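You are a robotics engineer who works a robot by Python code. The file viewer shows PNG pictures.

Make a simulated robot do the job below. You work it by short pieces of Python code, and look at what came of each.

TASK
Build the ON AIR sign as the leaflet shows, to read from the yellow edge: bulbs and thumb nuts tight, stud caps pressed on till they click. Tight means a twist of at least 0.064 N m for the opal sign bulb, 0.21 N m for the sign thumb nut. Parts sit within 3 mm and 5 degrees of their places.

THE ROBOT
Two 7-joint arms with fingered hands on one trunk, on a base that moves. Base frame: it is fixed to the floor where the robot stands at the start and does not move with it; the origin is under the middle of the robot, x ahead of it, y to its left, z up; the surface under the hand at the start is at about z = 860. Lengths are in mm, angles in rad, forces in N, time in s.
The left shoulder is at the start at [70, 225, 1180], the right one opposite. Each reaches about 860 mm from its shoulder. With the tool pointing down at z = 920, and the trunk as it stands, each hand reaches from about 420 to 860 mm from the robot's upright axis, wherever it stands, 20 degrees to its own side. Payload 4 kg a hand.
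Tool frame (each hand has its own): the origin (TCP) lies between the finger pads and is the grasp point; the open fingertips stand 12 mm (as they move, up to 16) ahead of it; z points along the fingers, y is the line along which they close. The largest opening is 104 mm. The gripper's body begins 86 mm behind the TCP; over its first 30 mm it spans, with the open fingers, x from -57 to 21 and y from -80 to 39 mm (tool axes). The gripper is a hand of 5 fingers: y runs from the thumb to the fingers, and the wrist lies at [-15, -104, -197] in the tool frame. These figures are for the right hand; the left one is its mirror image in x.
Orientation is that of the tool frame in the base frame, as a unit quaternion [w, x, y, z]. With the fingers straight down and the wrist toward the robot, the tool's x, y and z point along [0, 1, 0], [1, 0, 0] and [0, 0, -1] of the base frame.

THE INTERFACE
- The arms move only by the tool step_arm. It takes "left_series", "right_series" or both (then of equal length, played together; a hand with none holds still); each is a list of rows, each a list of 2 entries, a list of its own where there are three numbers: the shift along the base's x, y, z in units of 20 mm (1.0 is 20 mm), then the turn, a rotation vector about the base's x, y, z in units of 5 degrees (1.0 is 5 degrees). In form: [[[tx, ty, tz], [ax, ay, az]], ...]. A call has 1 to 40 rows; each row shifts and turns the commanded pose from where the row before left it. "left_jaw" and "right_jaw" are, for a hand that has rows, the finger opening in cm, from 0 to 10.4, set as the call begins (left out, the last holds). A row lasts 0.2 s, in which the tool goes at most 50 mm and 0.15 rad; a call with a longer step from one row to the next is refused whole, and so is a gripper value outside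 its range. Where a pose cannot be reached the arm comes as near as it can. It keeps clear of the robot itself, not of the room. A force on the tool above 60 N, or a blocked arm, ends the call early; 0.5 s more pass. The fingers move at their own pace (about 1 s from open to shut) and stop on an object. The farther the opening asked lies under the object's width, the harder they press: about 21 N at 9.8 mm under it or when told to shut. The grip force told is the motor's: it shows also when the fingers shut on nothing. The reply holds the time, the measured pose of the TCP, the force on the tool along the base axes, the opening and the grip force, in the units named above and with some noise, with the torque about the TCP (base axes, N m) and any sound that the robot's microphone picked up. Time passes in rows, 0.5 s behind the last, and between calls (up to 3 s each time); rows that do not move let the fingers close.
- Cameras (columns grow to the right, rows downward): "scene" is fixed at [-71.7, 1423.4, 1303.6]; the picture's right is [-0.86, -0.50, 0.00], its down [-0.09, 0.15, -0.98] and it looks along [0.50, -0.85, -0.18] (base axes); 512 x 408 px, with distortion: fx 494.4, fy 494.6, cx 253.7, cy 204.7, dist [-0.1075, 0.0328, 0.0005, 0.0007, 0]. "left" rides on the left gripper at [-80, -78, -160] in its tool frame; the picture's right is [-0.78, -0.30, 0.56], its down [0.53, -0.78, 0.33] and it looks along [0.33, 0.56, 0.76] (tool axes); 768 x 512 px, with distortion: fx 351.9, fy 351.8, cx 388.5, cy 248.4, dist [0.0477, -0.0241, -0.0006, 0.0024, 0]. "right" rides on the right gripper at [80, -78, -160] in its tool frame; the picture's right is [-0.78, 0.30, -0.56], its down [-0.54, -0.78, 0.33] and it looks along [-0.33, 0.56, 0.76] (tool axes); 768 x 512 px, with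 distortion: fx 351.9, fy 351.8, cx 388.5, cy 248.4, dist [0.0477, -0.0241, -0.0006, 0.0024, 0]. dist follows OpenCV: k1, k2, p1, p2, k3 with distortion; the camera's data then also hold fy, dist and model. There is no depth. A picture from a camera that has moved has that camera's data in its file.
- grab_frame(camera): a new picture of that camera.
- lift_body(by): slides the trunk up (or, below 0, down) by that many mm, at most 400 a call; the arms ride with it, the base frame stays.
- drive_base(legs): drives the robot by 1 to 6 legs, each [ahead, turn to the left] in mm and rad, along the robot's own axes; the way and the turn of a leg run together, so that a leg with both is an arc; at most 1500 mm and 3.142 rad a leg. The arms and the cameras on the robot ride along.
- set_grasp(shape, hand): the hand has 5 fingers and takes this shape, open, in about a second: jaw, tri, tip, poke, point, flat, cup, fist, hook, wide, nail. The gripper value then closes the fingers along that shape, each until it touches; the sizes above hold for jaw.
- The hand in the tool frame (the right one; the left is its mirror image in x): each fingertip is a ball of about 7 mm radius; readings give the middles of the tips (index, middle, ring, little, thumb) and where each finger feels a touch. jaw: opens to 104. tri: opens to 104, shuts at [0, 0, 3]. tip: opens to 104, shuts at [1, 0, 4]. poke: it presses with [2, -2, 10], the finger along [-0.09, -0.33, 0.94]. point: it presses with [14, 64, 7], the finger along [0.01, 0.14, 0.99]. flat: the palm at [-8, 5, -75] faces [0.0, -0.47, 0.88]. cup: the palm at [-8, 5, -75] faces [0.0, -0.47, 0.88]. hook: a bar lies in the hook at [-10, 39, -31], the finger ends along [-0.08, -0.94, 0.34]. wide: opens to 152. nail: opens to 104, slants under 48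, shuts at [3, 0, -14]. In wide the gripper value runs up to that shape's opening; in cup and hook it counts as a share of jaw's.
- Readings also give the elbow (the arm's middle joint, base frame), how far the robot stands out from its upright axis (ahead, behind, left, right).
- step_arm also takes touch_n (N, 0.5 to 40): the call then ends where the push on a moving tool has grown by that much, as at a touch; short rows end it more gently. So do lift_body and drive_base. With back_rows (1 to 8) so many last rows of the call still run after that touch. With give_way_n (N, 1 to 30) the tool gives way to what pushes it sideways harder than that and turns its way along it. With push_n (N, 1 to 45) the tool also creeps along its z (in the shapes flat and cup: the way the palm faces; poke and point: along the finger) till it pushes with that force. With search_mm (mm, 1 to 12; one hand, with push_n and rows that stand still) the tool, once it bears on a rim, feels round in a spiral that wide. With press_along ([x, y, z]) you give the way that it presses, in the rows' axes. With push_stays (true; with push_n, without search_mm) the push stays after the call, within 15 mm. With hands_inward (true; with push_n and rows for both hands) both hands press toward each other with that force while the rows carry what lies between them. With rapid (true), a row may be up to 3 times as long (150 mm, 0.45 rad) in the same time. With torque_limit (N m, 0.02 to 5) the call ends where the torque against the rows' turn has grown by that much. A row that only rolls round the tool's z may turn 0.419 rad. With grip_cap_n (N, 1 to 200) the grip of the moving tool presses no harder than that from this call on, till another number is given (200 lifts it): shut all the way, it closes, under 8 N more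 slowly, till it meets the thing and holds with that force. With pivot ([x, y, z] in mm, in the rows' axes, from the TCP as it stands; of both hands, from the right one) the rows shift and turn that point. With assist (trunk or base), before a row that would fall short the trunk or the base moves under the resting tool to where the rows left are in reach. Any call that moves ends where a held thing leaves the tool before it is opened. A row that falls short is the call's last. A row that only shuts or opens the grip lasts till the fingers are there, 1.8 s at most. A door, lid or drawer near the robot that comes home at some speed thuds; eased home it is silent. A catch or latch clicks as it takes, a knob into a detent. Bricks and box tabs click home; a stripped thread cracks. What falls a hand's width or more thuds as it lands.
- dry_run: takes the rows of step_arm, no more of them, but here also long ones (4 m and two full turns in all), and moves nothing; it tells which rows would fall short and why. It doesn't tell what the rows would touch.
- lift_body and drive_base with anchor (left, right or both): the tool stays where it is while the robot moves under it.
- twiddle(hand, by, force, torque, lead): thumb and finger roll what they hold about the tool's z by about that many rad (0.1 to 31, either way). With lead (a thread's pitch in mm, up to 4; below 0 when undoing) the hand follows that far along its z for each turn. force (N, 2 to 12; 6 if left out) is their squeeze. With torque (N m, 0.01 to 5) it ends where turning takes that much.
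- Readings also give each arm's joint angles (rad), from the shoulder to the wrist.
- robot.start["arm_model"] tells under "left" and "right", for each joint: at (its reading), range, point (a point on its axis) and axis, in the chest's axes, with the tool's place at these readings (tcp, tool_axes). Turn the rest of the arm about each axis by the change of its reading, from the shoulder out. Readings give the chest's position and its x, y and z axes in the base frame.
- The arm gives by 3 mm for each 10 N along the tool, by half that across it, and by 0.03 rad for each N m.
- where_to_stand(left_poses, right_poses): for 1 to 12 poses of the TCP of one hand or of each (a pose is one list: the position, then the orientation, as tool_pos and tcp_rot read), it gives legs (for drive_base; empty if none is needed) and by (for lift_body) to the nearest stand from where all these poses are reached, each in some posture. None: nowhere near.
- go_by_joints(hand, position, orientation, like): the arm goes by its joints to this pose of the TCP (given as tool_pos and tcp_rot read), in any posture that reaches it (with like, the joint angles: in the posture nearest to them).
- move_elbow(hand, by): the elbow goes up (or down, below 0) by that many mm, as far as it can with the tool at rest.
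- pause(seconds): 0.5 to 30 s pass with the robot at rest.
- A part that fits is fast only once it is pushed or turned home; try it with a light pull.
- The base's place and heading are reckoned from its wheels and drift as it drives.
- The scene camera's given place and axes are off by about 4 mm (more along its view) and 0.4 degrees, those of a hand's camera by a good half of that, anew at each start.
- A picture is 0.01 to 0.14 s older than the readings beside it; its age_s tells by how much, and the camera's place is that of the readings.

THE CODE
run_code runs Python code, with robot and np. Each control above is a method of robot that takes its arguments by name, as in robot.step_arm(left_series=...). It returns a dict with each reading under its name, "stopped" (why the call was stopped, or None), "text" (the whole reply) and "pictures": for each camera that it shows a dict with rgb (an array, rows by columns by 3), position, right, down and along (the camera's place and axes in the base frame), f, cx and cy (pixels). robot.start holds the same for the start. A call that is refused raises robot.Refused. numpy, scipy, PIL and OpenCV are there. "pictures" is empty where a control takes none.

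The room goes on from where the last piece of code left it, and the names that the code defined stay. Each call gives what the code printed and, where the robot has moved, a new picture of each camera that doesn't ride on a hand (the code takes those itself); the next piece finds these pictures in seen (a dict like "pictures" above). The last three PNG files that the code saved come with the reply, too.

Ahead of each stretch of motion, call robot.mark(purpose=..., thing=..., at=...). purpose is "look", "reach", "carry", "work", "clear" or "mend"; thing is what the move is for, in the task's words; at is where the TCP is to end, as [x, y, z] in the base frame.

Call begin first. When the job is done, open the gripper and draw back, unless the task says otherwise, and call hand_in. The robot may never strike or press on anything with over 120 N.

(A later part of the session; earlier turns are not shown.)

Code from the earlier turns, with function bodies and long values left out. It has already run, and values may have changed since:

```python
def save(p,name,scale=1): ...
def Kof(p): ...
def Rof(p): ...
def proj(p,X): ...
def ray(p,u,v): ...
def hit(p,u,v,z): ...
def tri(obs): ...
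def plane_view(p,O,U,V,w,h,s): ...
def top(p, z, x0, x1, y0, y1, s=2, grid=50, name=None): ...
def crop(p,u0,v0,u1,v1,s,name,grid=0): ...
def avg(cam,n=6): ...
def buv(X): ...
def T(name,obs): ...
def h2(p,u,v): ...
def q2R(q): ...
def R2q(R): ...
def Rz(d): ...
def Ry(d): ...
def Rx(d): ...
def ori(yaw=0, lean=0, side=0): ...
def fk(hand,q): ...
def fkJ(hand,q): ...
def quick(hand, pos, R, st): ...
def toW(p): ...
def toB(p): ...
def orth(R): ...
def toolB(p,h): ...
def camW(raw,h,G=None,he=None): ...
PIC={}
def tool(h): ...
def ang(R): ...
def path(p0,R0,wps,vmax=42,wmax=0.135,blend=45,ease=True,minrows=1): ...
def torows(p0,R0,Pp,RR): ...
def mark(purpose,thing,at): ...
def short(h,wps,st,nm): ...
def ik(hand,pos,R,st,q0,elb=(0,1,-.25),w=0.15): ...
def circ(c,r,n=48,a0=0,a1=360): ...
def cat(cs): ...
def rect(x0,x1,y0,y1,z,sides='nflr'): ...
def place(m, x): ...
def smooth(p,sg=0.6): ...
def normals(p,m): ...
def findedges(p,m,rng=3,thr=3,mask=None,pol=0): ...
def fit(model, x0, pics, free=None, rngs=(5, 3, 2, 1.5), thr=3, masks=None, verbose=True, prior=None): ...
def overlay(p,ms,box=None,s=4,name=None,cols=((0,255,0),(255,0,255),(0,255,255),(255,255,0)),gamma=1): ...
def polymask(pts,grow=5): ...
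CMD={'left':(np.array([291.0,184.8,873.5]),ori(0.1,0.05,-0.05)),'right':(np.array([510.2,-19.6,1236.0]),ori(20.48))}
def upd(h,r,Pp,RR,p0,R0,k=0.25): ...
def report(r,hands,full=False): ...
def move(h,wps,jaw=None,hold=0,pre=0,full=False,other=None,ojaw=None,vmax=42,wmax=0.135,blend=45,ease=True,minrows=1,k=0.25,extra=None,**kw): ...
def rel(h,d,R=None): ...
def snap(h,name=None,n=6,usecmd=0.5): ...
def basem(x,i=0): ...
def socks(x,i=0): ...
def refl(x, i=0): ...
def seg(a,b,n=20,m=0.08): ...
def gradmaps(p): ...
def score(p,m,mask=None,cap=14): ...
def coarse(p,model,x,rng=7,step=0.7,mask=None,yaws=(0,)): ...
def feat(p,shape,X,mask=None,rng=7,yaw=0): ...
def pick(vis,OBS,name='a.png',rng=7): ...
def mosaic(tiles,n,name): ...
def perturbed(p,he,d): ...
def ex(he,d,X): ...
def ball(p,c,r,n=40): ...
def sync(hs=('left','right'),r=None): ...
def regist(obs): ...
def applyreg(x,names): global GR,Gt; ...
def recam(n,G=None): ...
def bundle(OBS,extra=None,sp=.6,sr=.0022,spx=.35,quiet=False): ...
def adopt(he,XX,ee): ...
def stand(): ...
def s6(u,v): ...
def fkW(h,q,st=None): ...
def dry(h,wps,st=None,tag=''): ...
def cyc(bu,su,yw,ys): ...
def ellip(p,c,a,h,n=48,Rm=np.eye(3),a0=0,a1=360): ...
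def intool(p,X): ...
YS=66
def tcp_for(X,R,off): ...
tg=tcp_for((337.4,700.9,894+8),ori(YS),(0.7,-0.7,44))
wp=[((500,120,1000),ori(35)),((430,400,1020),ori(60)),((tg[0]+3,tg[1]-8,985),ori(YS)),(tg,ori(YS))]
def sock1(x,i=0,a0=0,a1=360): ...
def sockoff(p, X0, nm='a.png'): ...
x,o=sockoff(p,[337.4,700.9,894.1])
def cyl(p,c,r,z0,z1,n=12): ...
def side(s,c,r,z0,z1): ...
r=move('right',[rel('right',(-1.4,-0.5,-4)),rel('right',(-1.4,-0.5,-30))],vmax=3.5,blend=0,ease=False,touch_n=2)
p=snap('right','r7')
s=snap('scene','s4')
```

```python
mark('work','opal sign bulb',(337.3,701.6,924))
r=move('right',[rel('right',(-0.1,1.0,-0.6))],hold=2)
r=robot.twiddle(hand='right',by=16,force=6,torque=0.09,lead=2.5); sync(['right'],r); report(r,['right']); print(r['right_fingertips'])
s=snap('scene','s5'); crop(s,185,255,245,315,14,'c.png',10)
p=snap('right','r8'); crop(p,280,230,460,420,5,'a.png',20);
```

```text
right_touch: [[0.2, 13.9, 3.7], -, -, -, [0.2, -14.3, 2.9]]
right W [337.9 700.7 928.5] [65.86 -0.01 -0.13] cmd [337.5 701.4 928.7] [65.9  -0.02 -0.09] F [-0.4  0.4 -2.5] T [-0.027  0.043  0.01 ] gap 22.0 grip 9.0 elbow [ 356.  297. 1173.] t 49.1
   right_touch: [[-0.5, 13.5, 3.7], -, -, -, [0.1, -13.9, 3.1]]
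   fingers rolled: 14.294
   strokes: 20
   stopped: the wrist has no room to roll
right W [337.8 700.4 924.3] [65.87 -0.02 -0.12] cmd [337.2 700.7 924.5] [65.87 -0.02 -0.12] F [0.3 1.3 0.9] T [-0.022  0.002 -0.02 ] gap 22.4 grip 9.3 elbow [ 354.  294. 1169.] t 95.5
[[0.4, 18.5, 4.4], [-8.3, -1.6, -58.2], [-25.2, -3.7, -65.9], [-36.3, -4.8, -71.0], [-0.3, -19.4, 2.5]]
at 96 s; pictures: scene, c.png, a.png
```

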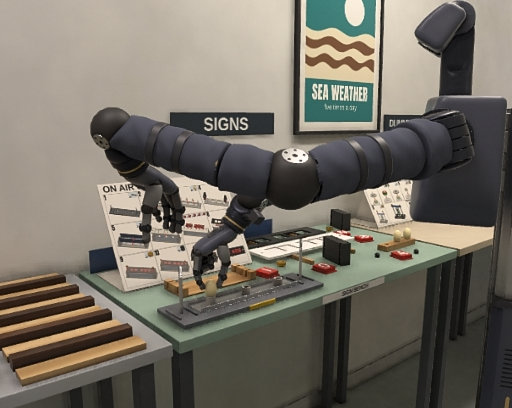

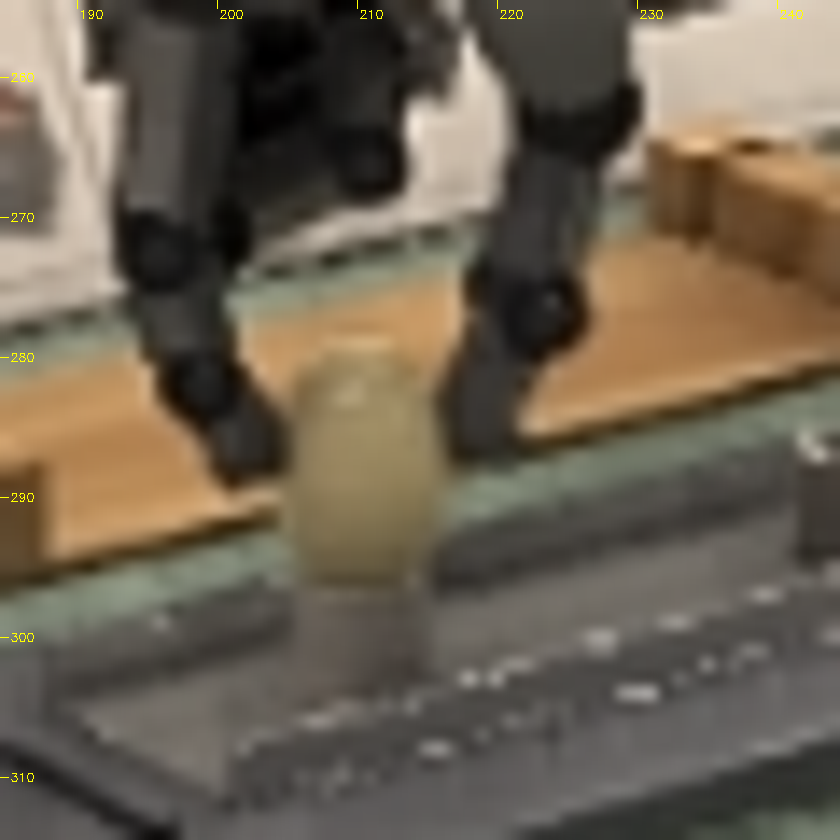

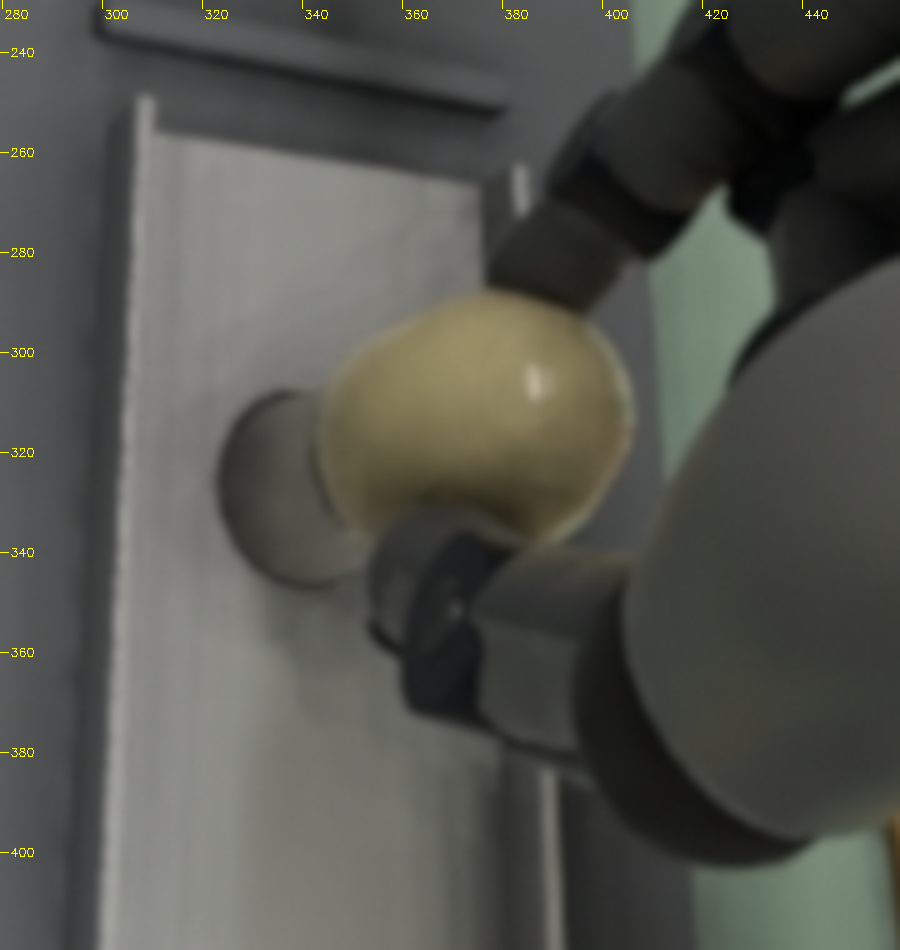

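```python
print(r['text'])
P_,R_=CMD['right']
for a in (15,25,35,50): dry('right',[(P_,Rz(-a)@R_)],tag=str(a))
```

```text
clock: 95.5
left_tool_pos: [539.1, 724.7, 1088.4]
left_tcp_rot: [0.001, 1.0, 0.018, -0.001]
left_contact_force: [-0.4, -0.3, 0.6]
left_mean force: [0.16, -0.02, 0.04]
left_ft_torque: [-0.03, 0.02, -0.03]
left_finger_gap: 76.7
left_gripper_force: 0.0
left_shape: jaw
left_fingertips: [[-6.5, 46.1, 3.4], [11.0, 44.7, 3.7], [27.8, 45.9, -0.3], [42.0, 43.9, -13.1], [-0.3, -45.5, 3.7]]
left_joint angles: [1.265, 0.916, -0.833, 0.944, 1.792, -1.908, -1.559]
left_elbow: [260.0, 743.4, 1210.3]
right_tool_pos: [561.7, 535.6, 924.6]
right_tcp_rot: [0.0, 0.379, 0.925, 0.0]
right_contact_force: [0.7, 1.1, 0.9]
right_mean force: [0.61, 0.21, -0.11]
right_ft_torque: [-0.02, 0.01, -0.02]
right_finger_gap: 22.4
right_gripper_force: 9.3
right_shape: tip
right_fingertips: [[0.4, 18.5, 4.4], [-8.3, -1.6, -58.2], [-25.2, -3.7, -65.9], [-36.3, -4.8, -71.0], [-0.3, -19.4, 2.5]]
right_touch: [[-0.5, 13.5, 3.7], -, -, -, [0.1, -13.9, 3.1]]
right_joint angles: [1.279, -0.227, -1.637, 1.045, -2.278, 0.939, -2.327]
right_elbow: [435.5, 148.0, 1168.7]
trunk travel left (down, up): [-757.0, 183.0]
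robot x, y, heading: [51.0, 233.0, 0.129]
stands out: [617.0, 270.0, 583.0, 308.0]
chest position: [49.9, 232.6, 1262.9]
chest axes: [[0.9916, 0.1291, -0.0003], [-0.1291, 0.9916, -0.0003], [0.0003, 0.0003, 1.0]]
fingers rolled: 14.294
strokes: 20
stopped: the wrist has no room to roll
15 right every row is in reach
25 right every row is in reach
35 right right: row 1 (row 1: the arm would meet the robot's body; short by 0.0 mm and 0.122 rad; the last pose is in reach with the trunk moved by -100.0 mm
50 right right: row 1 (row 1: the arm would meet the robot's body; short by 0.0 mm and 0.384 rad; no clear posture reaches the last pose from here; it does with the tool turned by [0.262, -0.017, 0.0] rad about the base axes
at 96 s; pictures: scene
```

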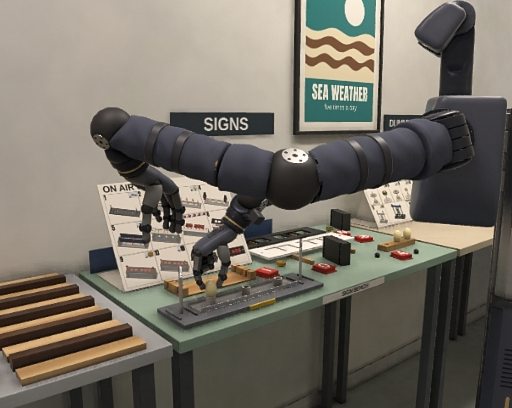

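```python
def turn(h,deg,step=1.2,**kw):
    P_,R_=CMD[h]; return move(h,[(P_,Rz(-deg)@R_)],wmax=np.radians(step),ease=False,**kw)
def torq(h,n=3):
    T_=[robot.pause(seconds=0.5)[h+'_ft_torque'][2] for i in range(n)]; print('torque z',T_,np.round(np.mean(T_),3)); return np.mean(T_)
mark('work','opal sign bulb',CMD['right'][0])
r=turn('right',24,step=1.5,torque_limit=0.09,grip_cap_n=12); print(r['right_fingertips'])
torq('right')
```

```text
right_touch: [[1.4, 13.8, 4.1], -, -, -, [-1.3, -14.1, 3.6]]
   stopped in row 6 (right hand): the torque grew by the amount asked; the commanded pose is now the measured one
right W [337.6 700.  926. ] [58.34  0.03  0.06] cmd [337.2 700.6 924.6] [58.36 -0.   -0.07] F [-1.1  0.8  0. ] T [-0.006 -0.013  0.09 ] gap 23.0 grip 12.1 elbow [ 351.  299. 1170.] t 97.4
[[0.8, 18.0, 4.5], [-8.3, -1.6, -58.2], [-25.2, -3.7, -65.9], [-36.3, -4.8, -71.0], [-2.3, -18.6, 2.5]]
torque z [0.2, 0.22, 0.16] 0.193
at 99 s; pictures: scene
```

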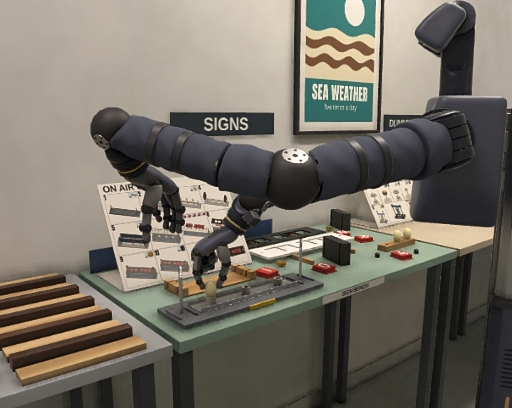

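```python
r=robot.pause(seconds=0.5); report(r,['right'])
mark('clear','opal sign bulb',(340,695,985))
r=move('right',[rel('right',(0,0,40))],jaw=44,pre=2,hold=0)
s=snap('scene','s6'); crop(s,185,255,245,315,14,'c.png',10)
p=snap('right','r9'); save(p,'a.png',2)
```

```text
right_touch: [[0.1, 13.0, 4.5], -, -, -, [-0.5, -13.5, 2.6]]
right W [336.8 700.4 923.8] [58.52  0.04  0.04] cmd [337.2 700.6 924.6] [58.36 -0.   -0.07] F [-0.8  1.9  1.1] T [0.009 0.004 0.22 ] gap 21.6 grip 12.0 elbow [ 351.  299. 1170.] t 99.5
right W [338.4 701.8 965.8] [58.15  0.24 -0.01] cmd [337.5 700.9 964.8] [58.31  0.06 -0.06] F [ 0.3 -0.8  0.1] T [ 0.016 -0.015  0.01 ] gap 43.3 grip 0.0 elbow [ 358.  303. 1191.] t 101.4
at 101 s; pictures: scene, c.png, a.png
```

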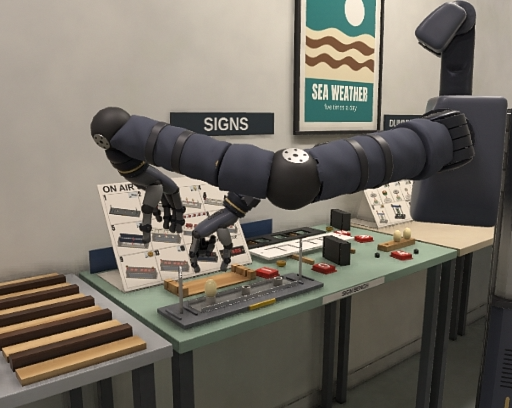

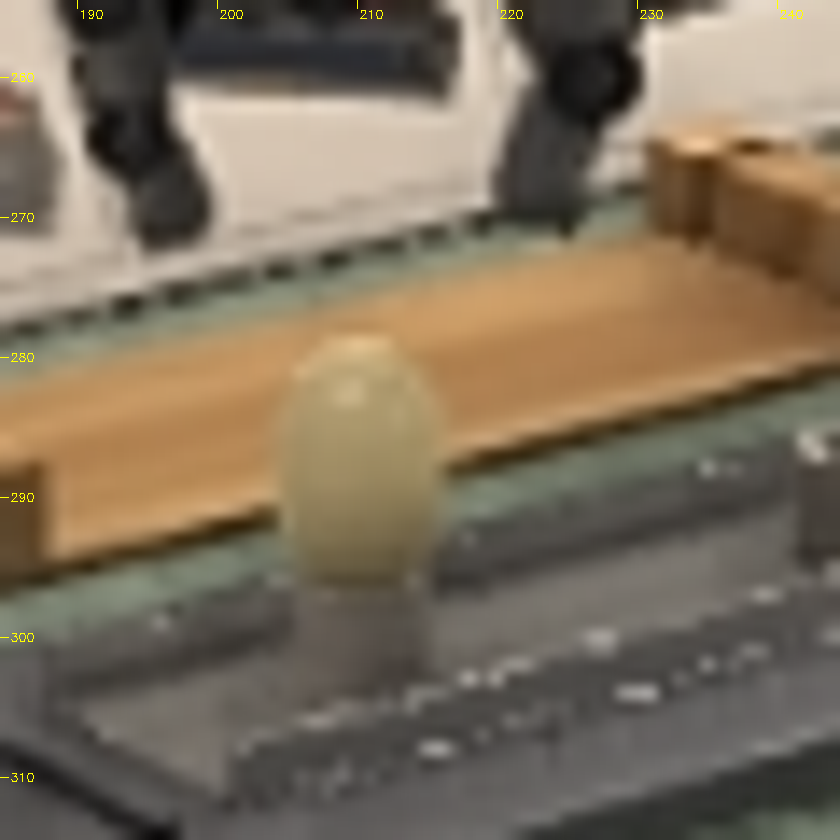

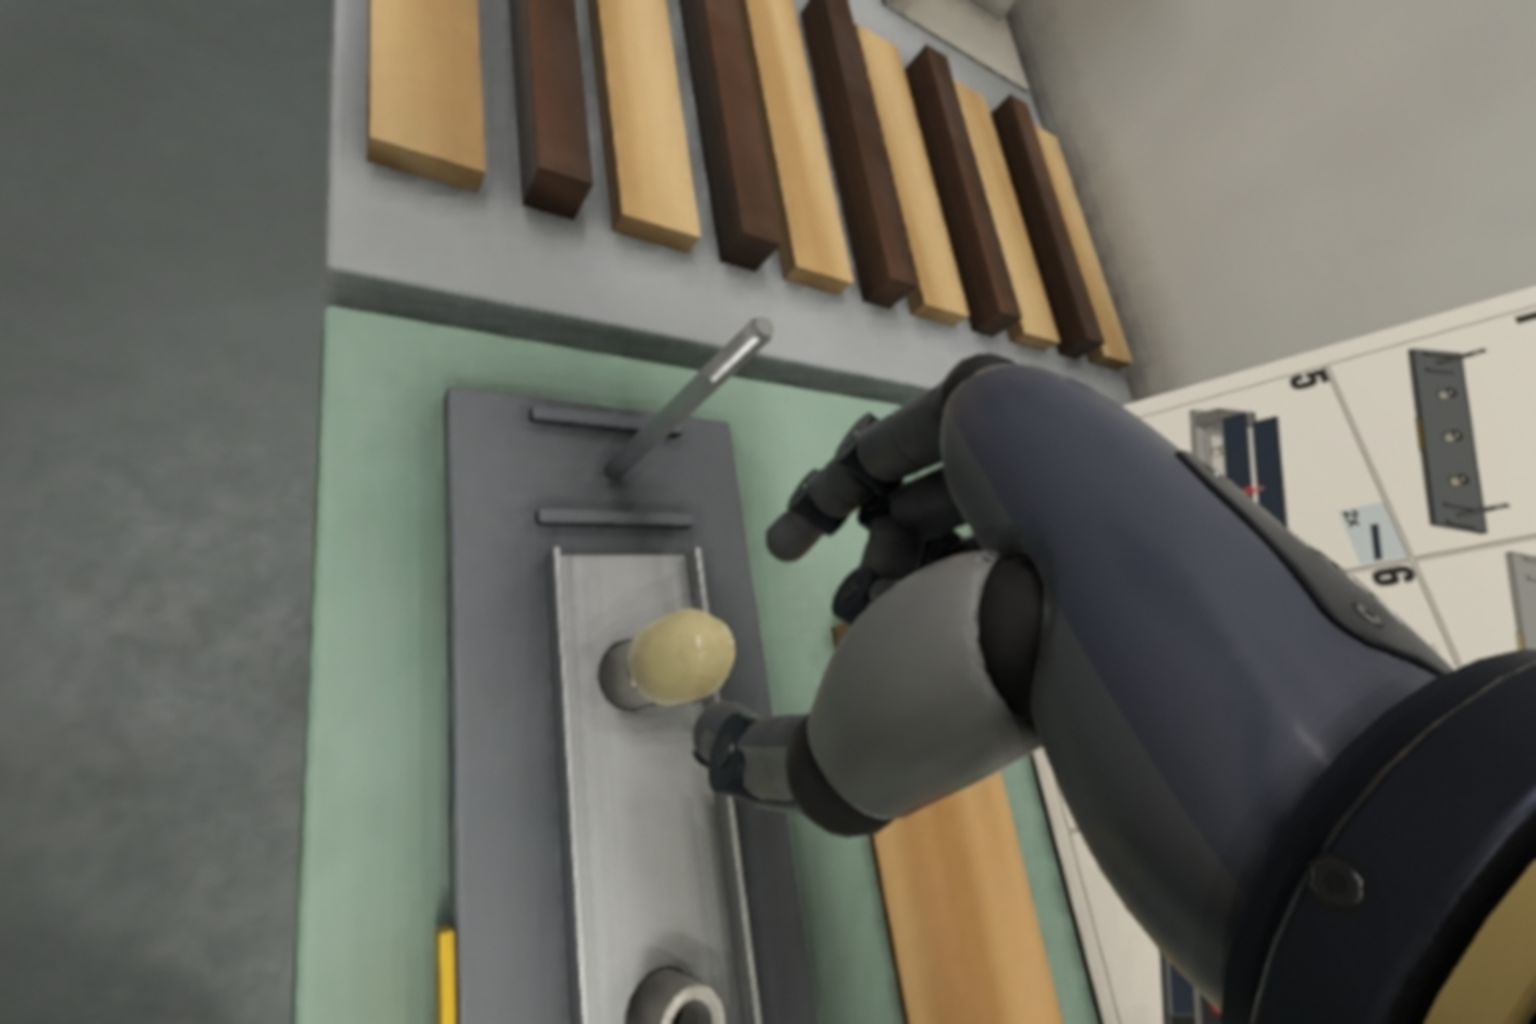

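```python
def fetch_bulb(u):
    wp=[((345,690,1000),ori(58)),((430,400,1020),ori(55)),((500,120,1000),ori(35)),((405,u+5,975),ori(25)),((399.5,u,945),ori(25)),((399.5,u,904.5),ori(25))]
    wp[0]=(CMD['right'][0]+[8,-8,30],CMD['right'][1])
    if not dry('right',wp): return
    mark('reach','opal sign bulb',wp[-1][0])
    r=move('right',wp,jaw=42,hold=1,blend=25)
    p=snap('right')
    x=fit(lambda x,i:ellip(p,x[:3],x[3],x[4]),[399.5,u,899.55,14.2,23.5],[p],free=[0,1],rngs=(5,3,2,1.5)); o=intool(p,x[:3]); print('in tool',o)
    tips=[p['tp']+p['tR']@np.array(t) for t in p['tips']]
    overlay(p,[ellip(p,x[:3],x[3],x[4]),cat([ball(p,tips[0],7),ball(p,tips[4],7)])],box=[300,230,480,420],s=5,name='a.png',gamma=.8)
    return o
o=fetch_bulb(-125)
```

```text
right every row is in reach
right W [ 398.7 -124.8  904.5] [25.22  0.19 -0.07] cmd [ 399.2 -125.1  904.4] [25.06  0.05 -0.02] F [ 0.3 -0.1  0.3] T [-0.02  -0.061 -0.04 ] gap 41.4 grip 0.1 elbow [ 125. -247. 1344.] t 107.9
fit [ 399.86 -124.29  899.55   14.2    23.5 ] n [45] med 0.52 sd [0.17 0.12]
in tool [0.00182498 1.3052984  4.90801207]
at 108 s; pictures: scene, a.png
```

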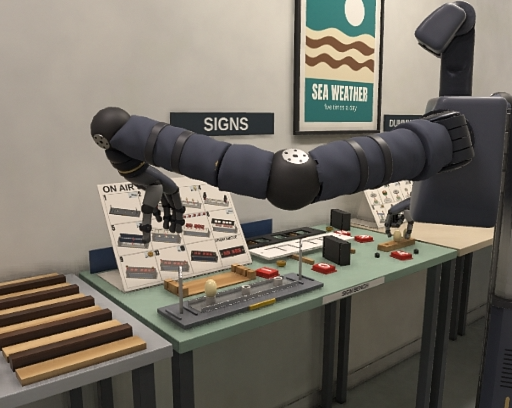

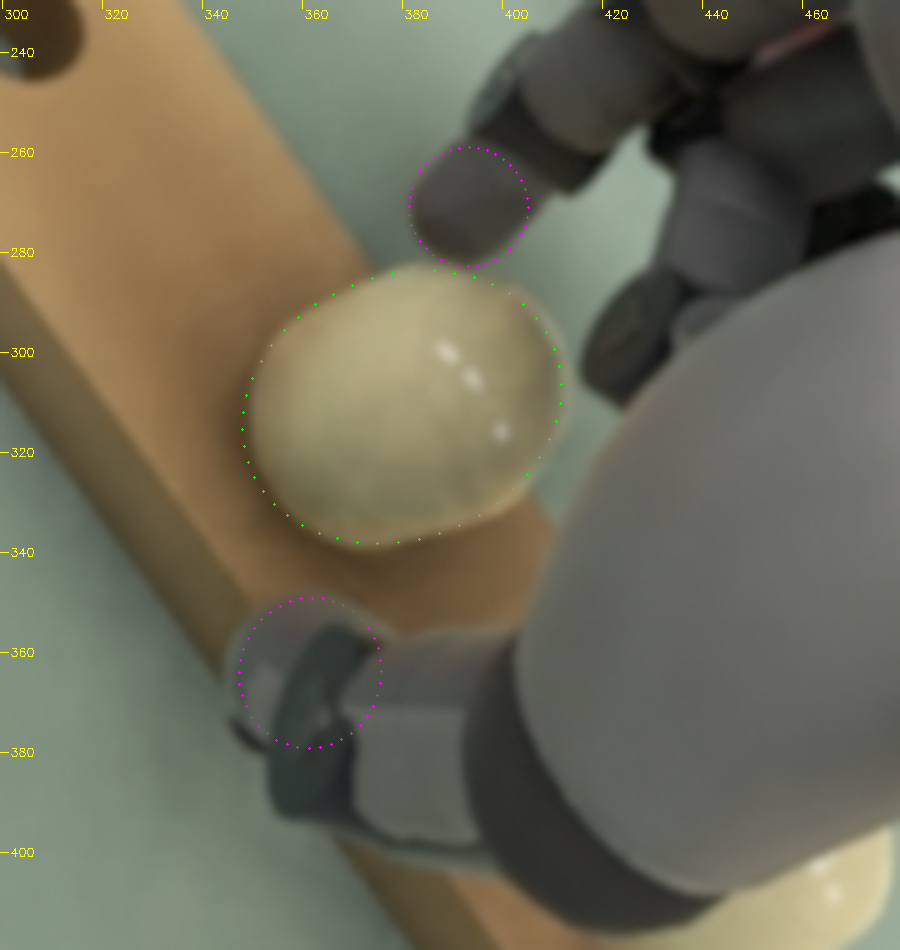

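```python
def carry_bulb(o,su,ys):
    d=CMD['right'][1]@np.array([o[0]-0.3,o[1]+0.6,0])
    r=move('right',[rel('right',d)],jaw=0,hold=3,grip_cap_n=9)
    if not 20<r['right_finger_gap']<28: print('odd gap'); return
    tg=np.array([337.4,su,945.5])
    wp=[rel('right',(0,0,48)),((500,100,1005),ori(35)),((430,400,1020),ori(ys-3)),((tg[0]+4,tg[1]-3,995),ori(ys)),(tg,ori(ys))]
    if not dry('right',wp): return
    mark('carry','opal sign bulb',tg)
    r=move('right',wp,hold=1,blend=24); print(r['right_fingertips'],r['right_joint angles'],r.get('right joints allow a turn about the tool\'s z of'))
    p=snap('right','tmp'); x,o=sockoff(p,p['tp']+p['tR']@[0,0,p['tp'][2]-894.1]); print('socket in tool',o)
    s=snap('scene'); u,v=proj(s,[337,su,920])[0].astype(int); crop(s,u-30,v-30,u+30,v+30,14,'c.png',10)
    crop(p,280,230,460,420,5,'b.png',20)
    for nm,r_,z0,z1 in [('base',5.6,906,916),('socket',10.8,878,890)]: print(nm,side(s,(337.4,su),r_,z0,z1))
    return o
o=carry_bulb(o,596,60)
```

```text
right_touch: [[0.1, 12.0, 3.7], -, -, -, [0.8, -16.3, 2.0]]
right W [ 399.8 -123.6  903. ] [25.17  0.27  0.02] cmd [ 400.8 -124.5  904.2] [25.08  0.1  -0.01] F [ 0.8 -0.4  0.1] T [ 0.018 -0.047 -0.02 ] gap 23.7 grip 8.8 elbow [ 129. -250. 1343.] t 109.2
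 right every row is in reach
   right_touch: [[-0.5, 12.5, 4.0], -, -, -, [-0.4, -15.6, 3.8]]
right W [336.9 597.6 946.6] [59.9   0.05  0.12] cmd [337.2 596.3 945.7] [59.98  0.01  0.03] F [-0.9 -0.2  0.4] T [-0.015 -0.016 -0.01 ] gap 22.1 grip 8.7 elbow [ 398.  204. 1124.] t 114.3
[[0.3, 16.5, 3.5], [-9.5, -2.4, -57.8], [-25.5, -4.0, -66.6], [-37.0, -6.1, -71.1], [-0.3, -21.2, 2.4]] [1.136, 0.082, -1.449, 1.604, -2.524, 1.272, -2.166] [1.222, -0.698]
fit [338.88 596.26 894.1 ] n [27] med 0.13 sd [0.12 0.15]
socket in tool [-2.47505603 -0.26757276 52.50297153]
base (array([-0.37654101,  5.58962523]), array([0.6199028 , 0.78467861]))
socket (array([ 1.29903209, 10.10203329]), array([0.6199028 , 0.78467861]))
at 114 s; pictures: scene, a.png, c.png, b.png
```

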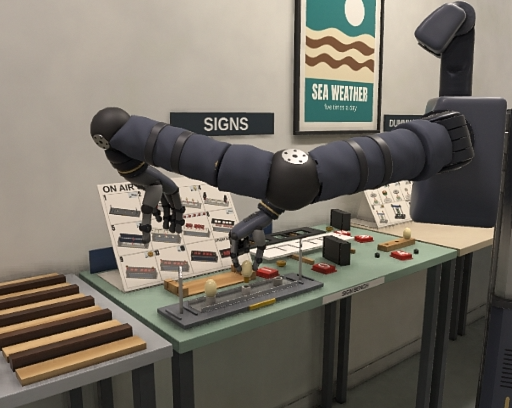

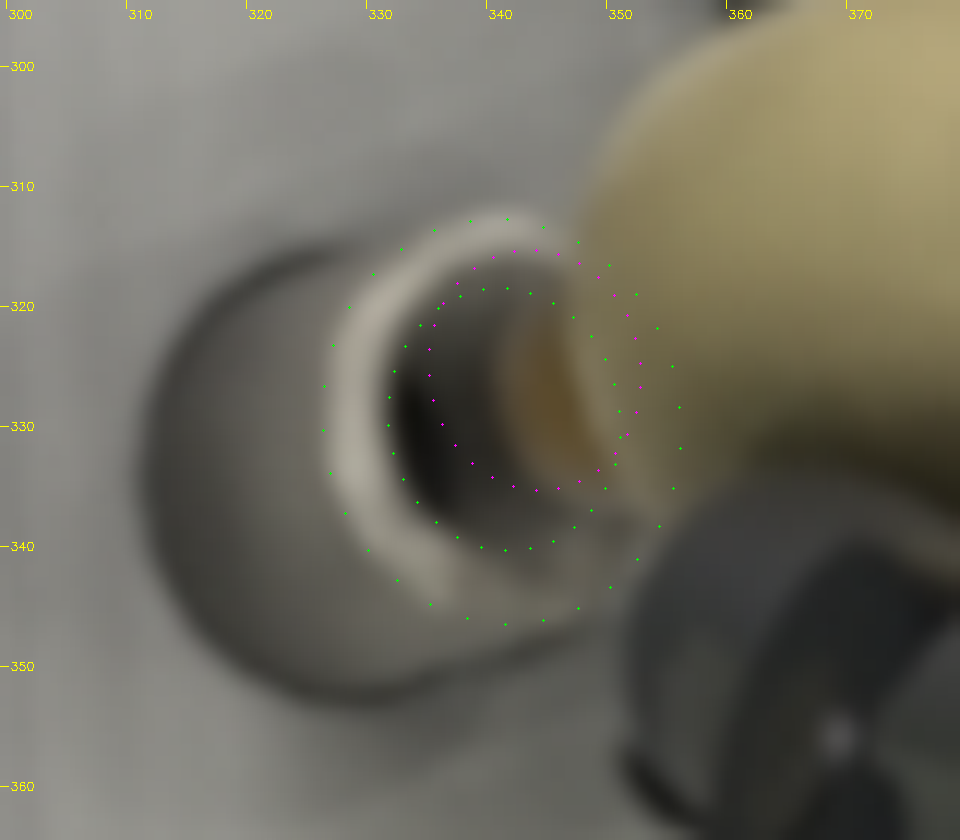

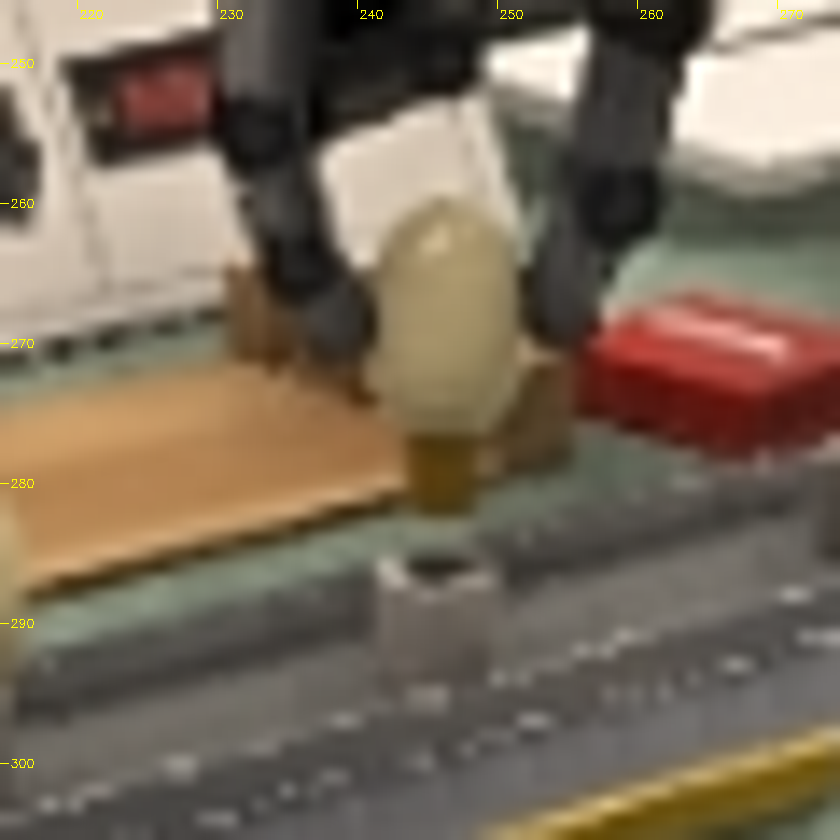

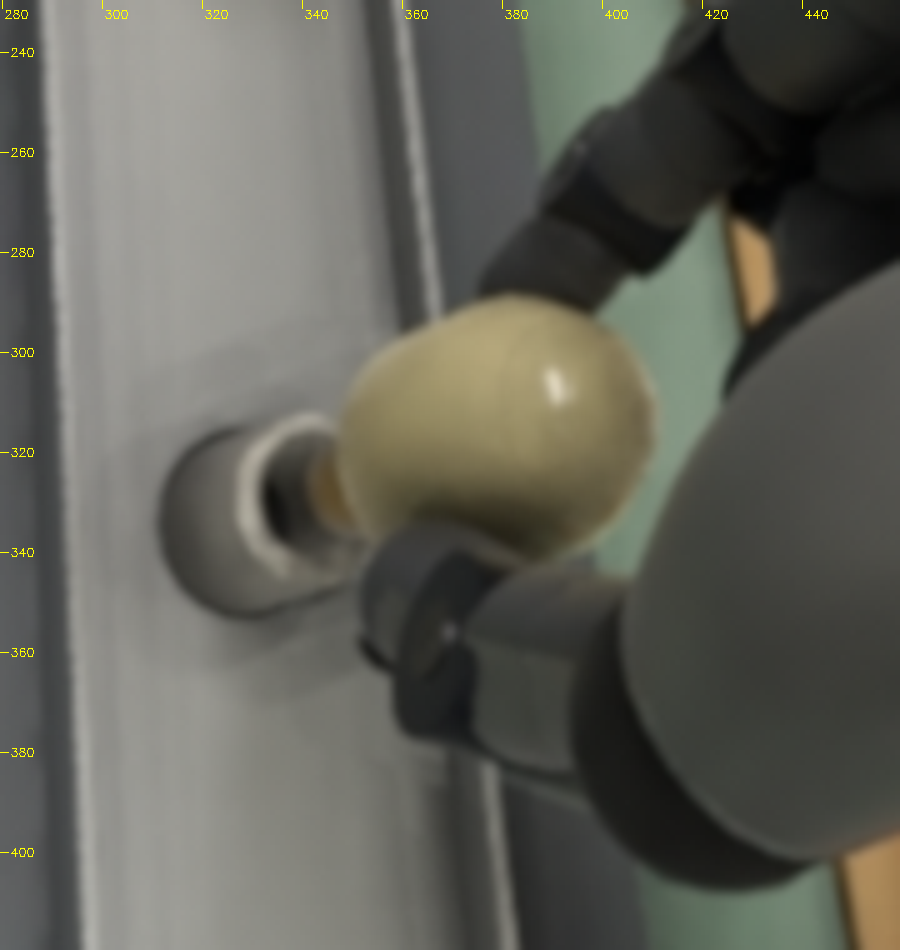

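```python
mark('carry','opal sign bulb',CMD['right'][0]+[2.3,-0.7,-18])
r=move('right',[rel('right',(2.3,-0.7,-4)),rel('right',(2.3,-0.7,-24))],vmax=3.5,blend=0,ease=False,touch_n=2)
p=snap('right'); crop(p,280,230,460,420,5,'a.png',20)
s=snap('scene'); u,v=proj(s,[337,596,920])[0].astype(int); crop(s,u-30,v-30,u+30,v+30,14,'c.png',10); print(r['right_fingertips'])
```

```text
right_touch: [[0.2, 12.6, 4.5], -, -, -, [1.0, -15.4, 3.1]]
   stopped in row 7 (right hand): the force on the tool changed by as much as was asked; the commanded pose now lies on the row's line, as far along as the tool got
right W [338.8 595.6 928.4] [59.83 -0.08  0.18] cmd [339.4 595.7 928.7] [59.94 -0.01  0.07] F [-0.3  3.2 -2.6] T [ 0.004 -0.009  0.05 ] gap 21.3 grip 9.5 elbow [ 392.  202. 1116.] t 116.3
[[-0.2, 17.3, 4.2], [-9.5, -2.4, -57.8], [-25.5, -4.0, -66.6], [-37.0, -6.1, -71.1], [0.9, -19.7, 2.5]]
at 116 s; pictures: scene, a.png, c.png
```

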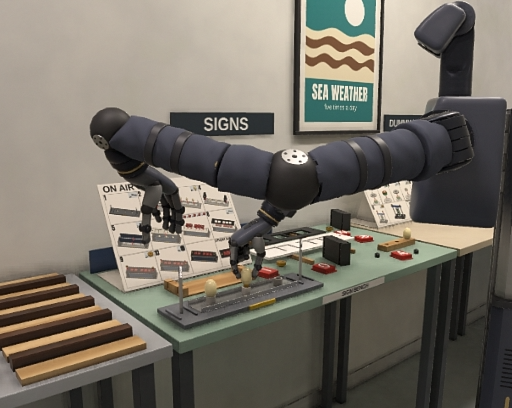

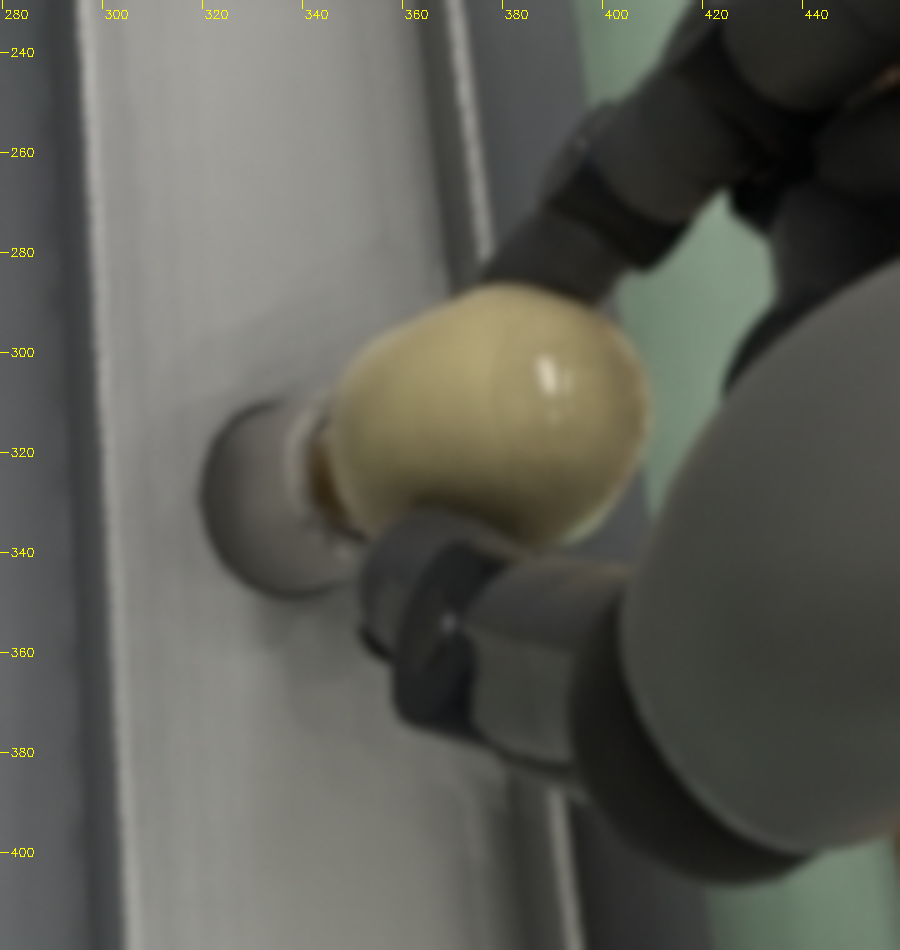

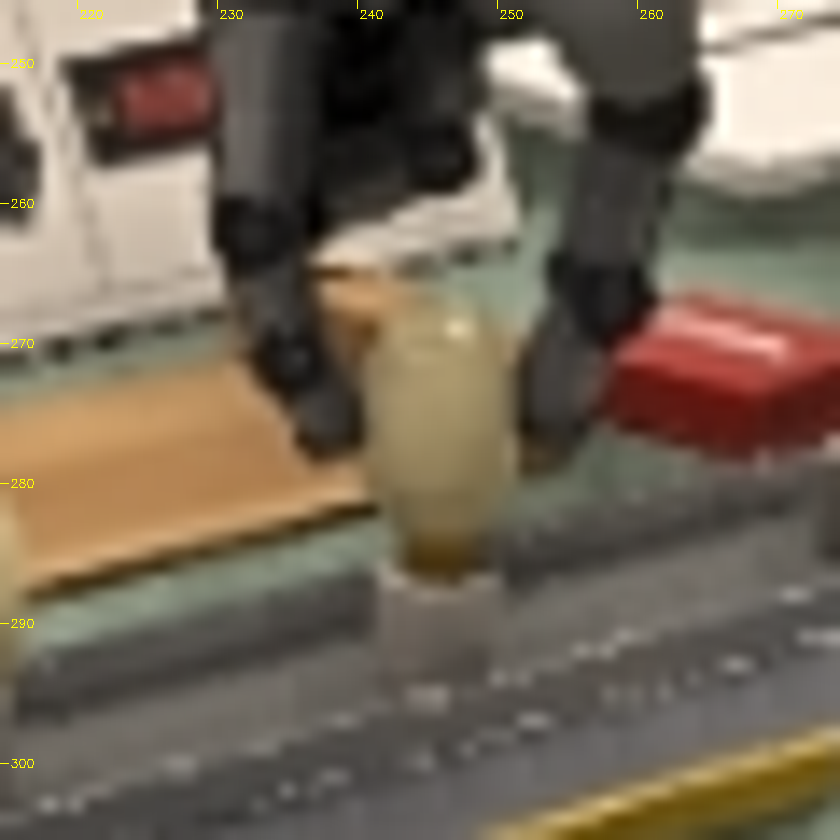

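```python
mark('work','opal sign bulb',(339,596.5,923))
r=move('right',[rel('right',(-0.2,1.0,-0.6))])
r=robot.twiddle(hand='right',by=18,force=6,torque=0.09,lead=3); sync(['right'],r); report(r,['right']); print(r['right_fingertips'],r['right_mean force'] if 'right_mean force' in r else '')
p=snap('right'); crop(p,280,230,460,420,5,'a.png',20)
s=snap('scene'); u,v=proj(s,[337,596,920])[0].astype(int); crop(s,u-50,v-30,u+30,v+40,12,'c.png',10);
```

```text
right_touch: [[0.9, 12.3, 4.3], -, -, -, [0.3, -13.4, 2.6]]
right W [338.8 597.8 927.9] [59.91 -0.17  0.21] cmd [339.2 596.8 928.1] [59.93 -0.05  0.1 ] F [-1.1  1.2 -2.2] T [-0.041 -0.005  0.   ] gap 21.9 grip 9.0 elbow [ 396.  203. 1119.] t 116.7
   fingers rolled: 14.643
   strokes: 21
   stopped: the twist at the wrist rose to the torque asked for
right W [339.4 598.4 920.6] [36.36 -0.36  0.86] cmd [339.7 598.2 920.8] [36.36 -0.36  0.86] F [0.2 0.1 0.1] T [-0.039  0.018  0.01 ] gap 31.4 grip 0.0 elbow [ 377.  231. 1106.] t 170.5
[[0.4, 23.3, 4.3], [-7.9, -3.6, -48.5], [-25.2, -6.8, -55.8], [-36.0, -8.3, -62.1], [0.1, -24.0, 2.1]] [0.32, -0.01, -0.23]
at 171 s; pictures: scene, a.png, c.png
```

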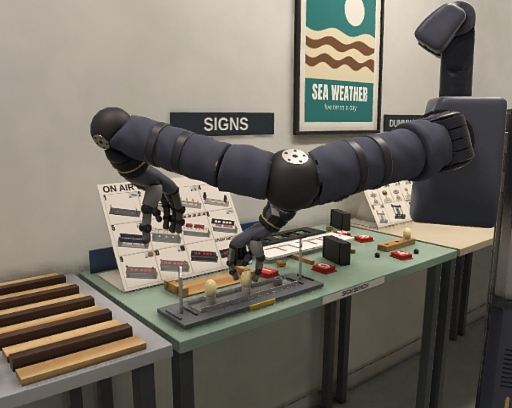

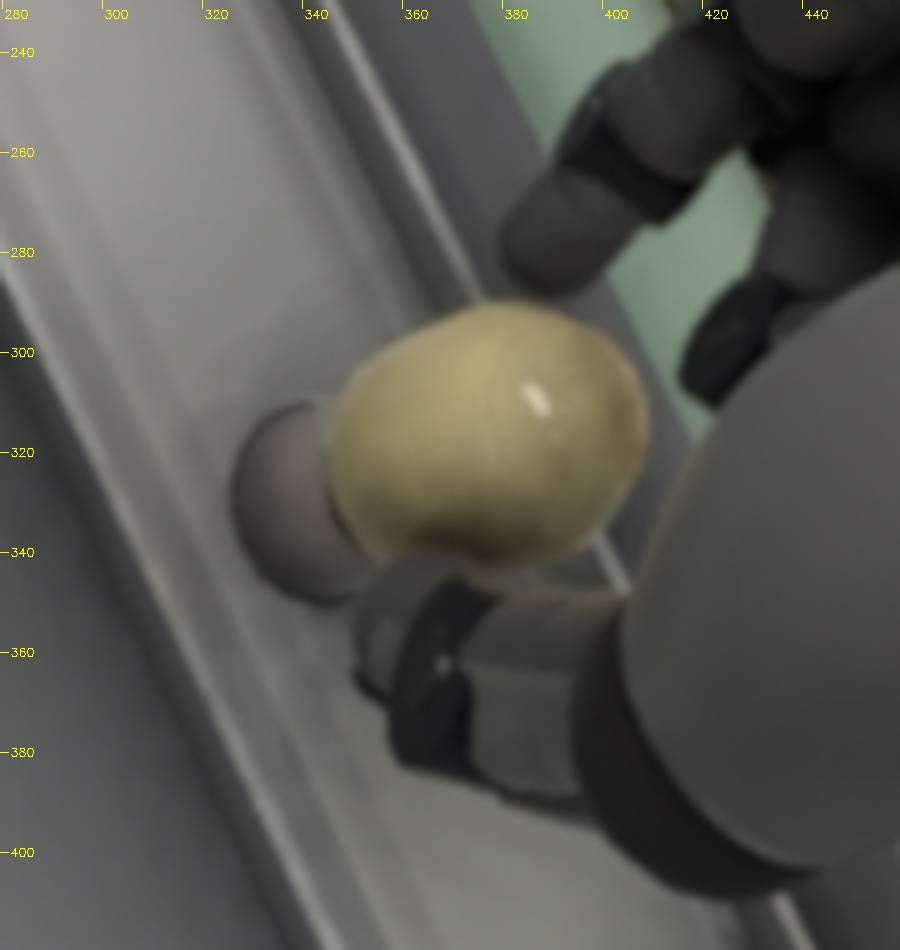

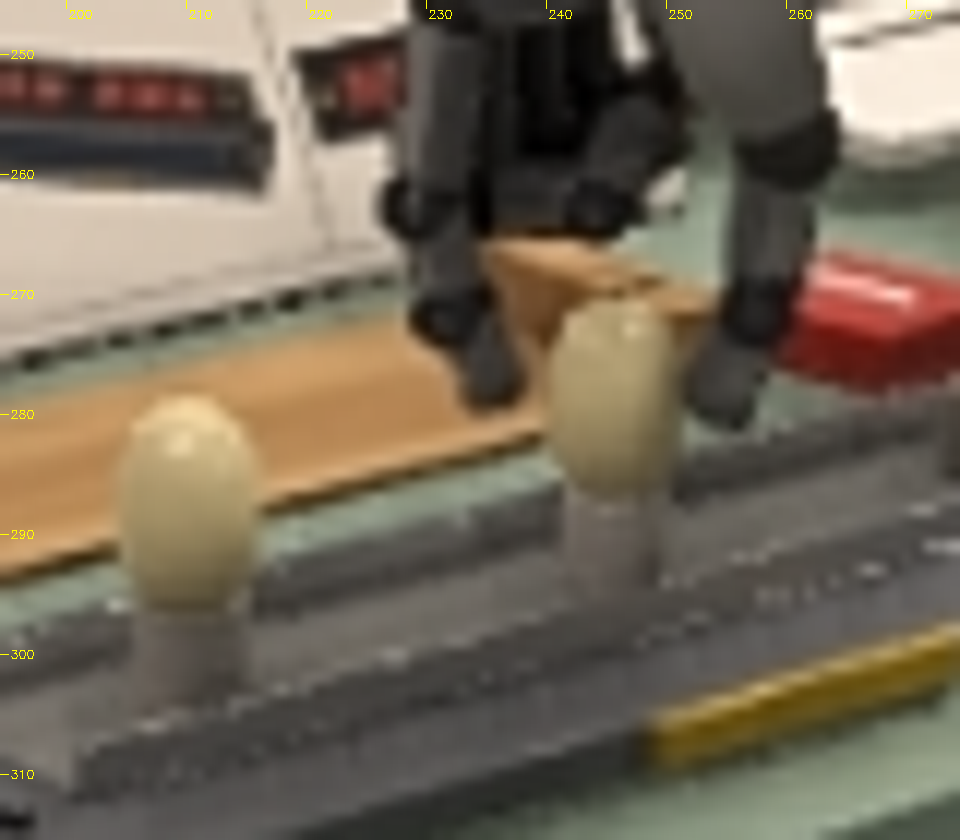

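```python
def fetch_bulb(u):
    c=CMD['right'][0]
    wp=[(c+[0,0,45],CMD['right'][1]),((c[0]+20,c[1]-25,1010),ori(40)),((440,380,1020),ori(40)),((500,120,1000),ori(30)),((405,u+5,975),ori(25)),((399.8,u,945),ori(25)),((399.8,u,904.5),ori(25))]
    if not dry('right',wp): return
    mark('reach','opal sign bulb',wp[-1][0])
    r=move('right',wp,jaw=42,hold=1,blend=24)
    p=snap('right')
    x=fit(lambda x,i:ellip(p,x[:3],x[3],x[4]),[399.5,u,899.55,14.2,23.5],[p],free=[0,1],rngs=(5,3,2,1.5)); o=intool(p,x[:3]); print('in tool',o)
    tips=[p['tp']+p['tR']@np.array(t) for t in p['tips']]
    overlay(p,[ellip(p,x[:3],x[3],x[4]),cat([ball(p,tips[0],7),ball(p,tips[4],7)])],box=[300,230,480,420],s=5,name='a.png',gamma=.8)
    return o
o=fetch_bulb(-184.5)
```

```text
right every row is in reach
right W [ 398.2 -184.1  904.5] [25.21  0.03 -0.03] cmd [ 399.2 -184.6  904.7] [25.05  0.01 -0.01] F [-0.4  0.   0.7] T [-0.004  0.009  0.02 ] gap 39.3 grip 0.0 elbow [ 228. -214. 1398.] t 176.4
fit [ 400.   -183.13  899.55   14.2    23.5 ] n [46] med 0.5 sd [0.13 0.12]
in tool [0.13468441 2.03305673 4.9403933 ]
at 176 s; pictures: scene, a.png
```

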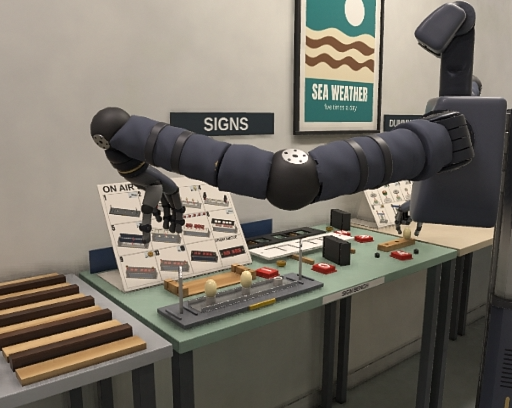

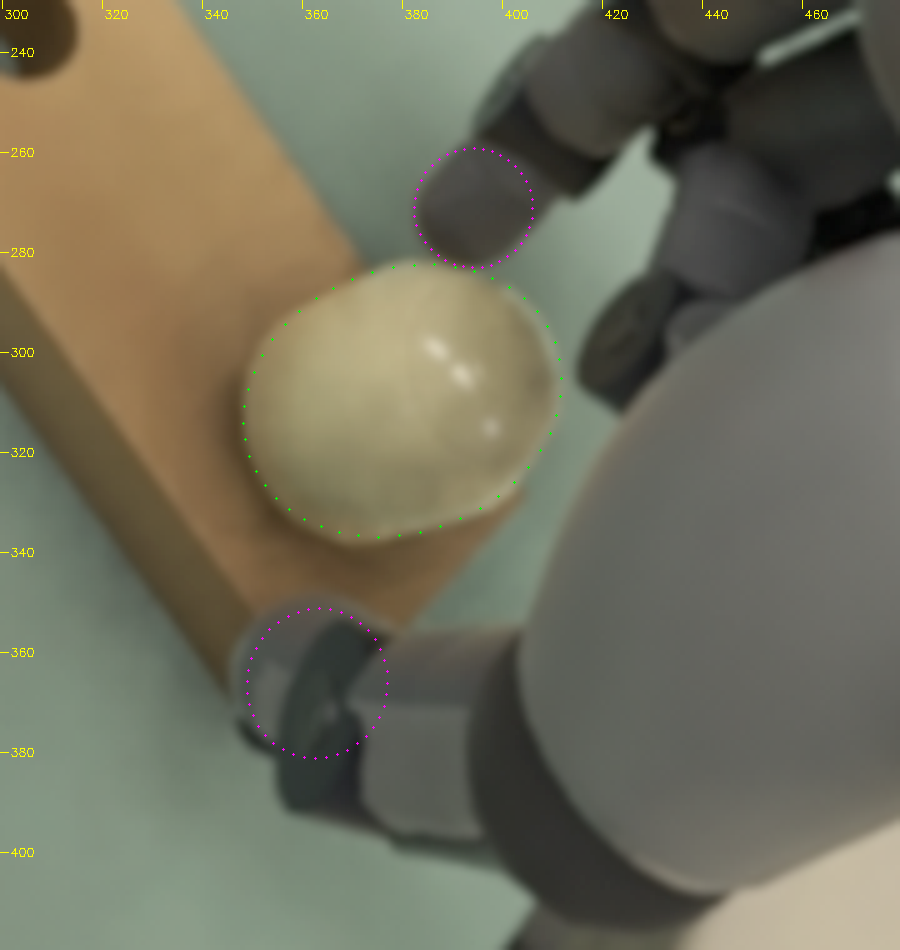

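```python
o=carry_bulb(o-[0,0.9,0],491.1,62)
```

```text
right_touch: [[-0.2, 12.9, 4.4], -, -, -, [0.5, -13.9, 2.7]]
right W [ 399.6 -185.4  904.8] [25.15 -0.05 -0.16] cmd [ 400.5 -184.3  904.5] [25.08 -0.01 -0.05] F [ 0.6 -0.2  0.5] T [ 0.02  -0.025  0.   ] gap 23.1 grip 9.5 elbow [ 228. -214. 1398.] t 177.7
 right every row is in reach
   right_touch: [[-0.2, 13.7, 3.8], -, -, -, [-0.4, -13.8, 3.0]]
right W [338.8 490.3 945.7] [61.89  0.03 -0.37] cmd [337.7 490.9 945.6] [61.97  0.01 -0.09] F [-0.6 -0.5 -0.5] T [-0.006 -0.013  0.02 ] gap 22.7 grip 9.0 elbow [ 418.  109. 1101.] t 182.6
[[-1.0, 17.4, 3.3], [-8.2, -3.3, -57.5], [-25.3, -5.0, -65.2], [-37.5, -6.5, -69.8], [0.8, -19.5, 2.6]] [1.018, 0.375, -1.382, 1.991, -2.574, 1.356, -2.203] [5.411, -0.698]
fit [339.02 490.   894.1 ] n [31] med 0.29 sd [0.13 0.19]
socket in tool [-0.02459024 -0.13647618 51.56845607]
base (array([0.81323387, 6.01271374]), array([0.67139137, 0.74110298]))
socket (array([ 0.30352266, 11.14464937]), array([0.67139137, 0.74110298]))
at 183 s; pictures: scene, a.png, c.png, b.png
```

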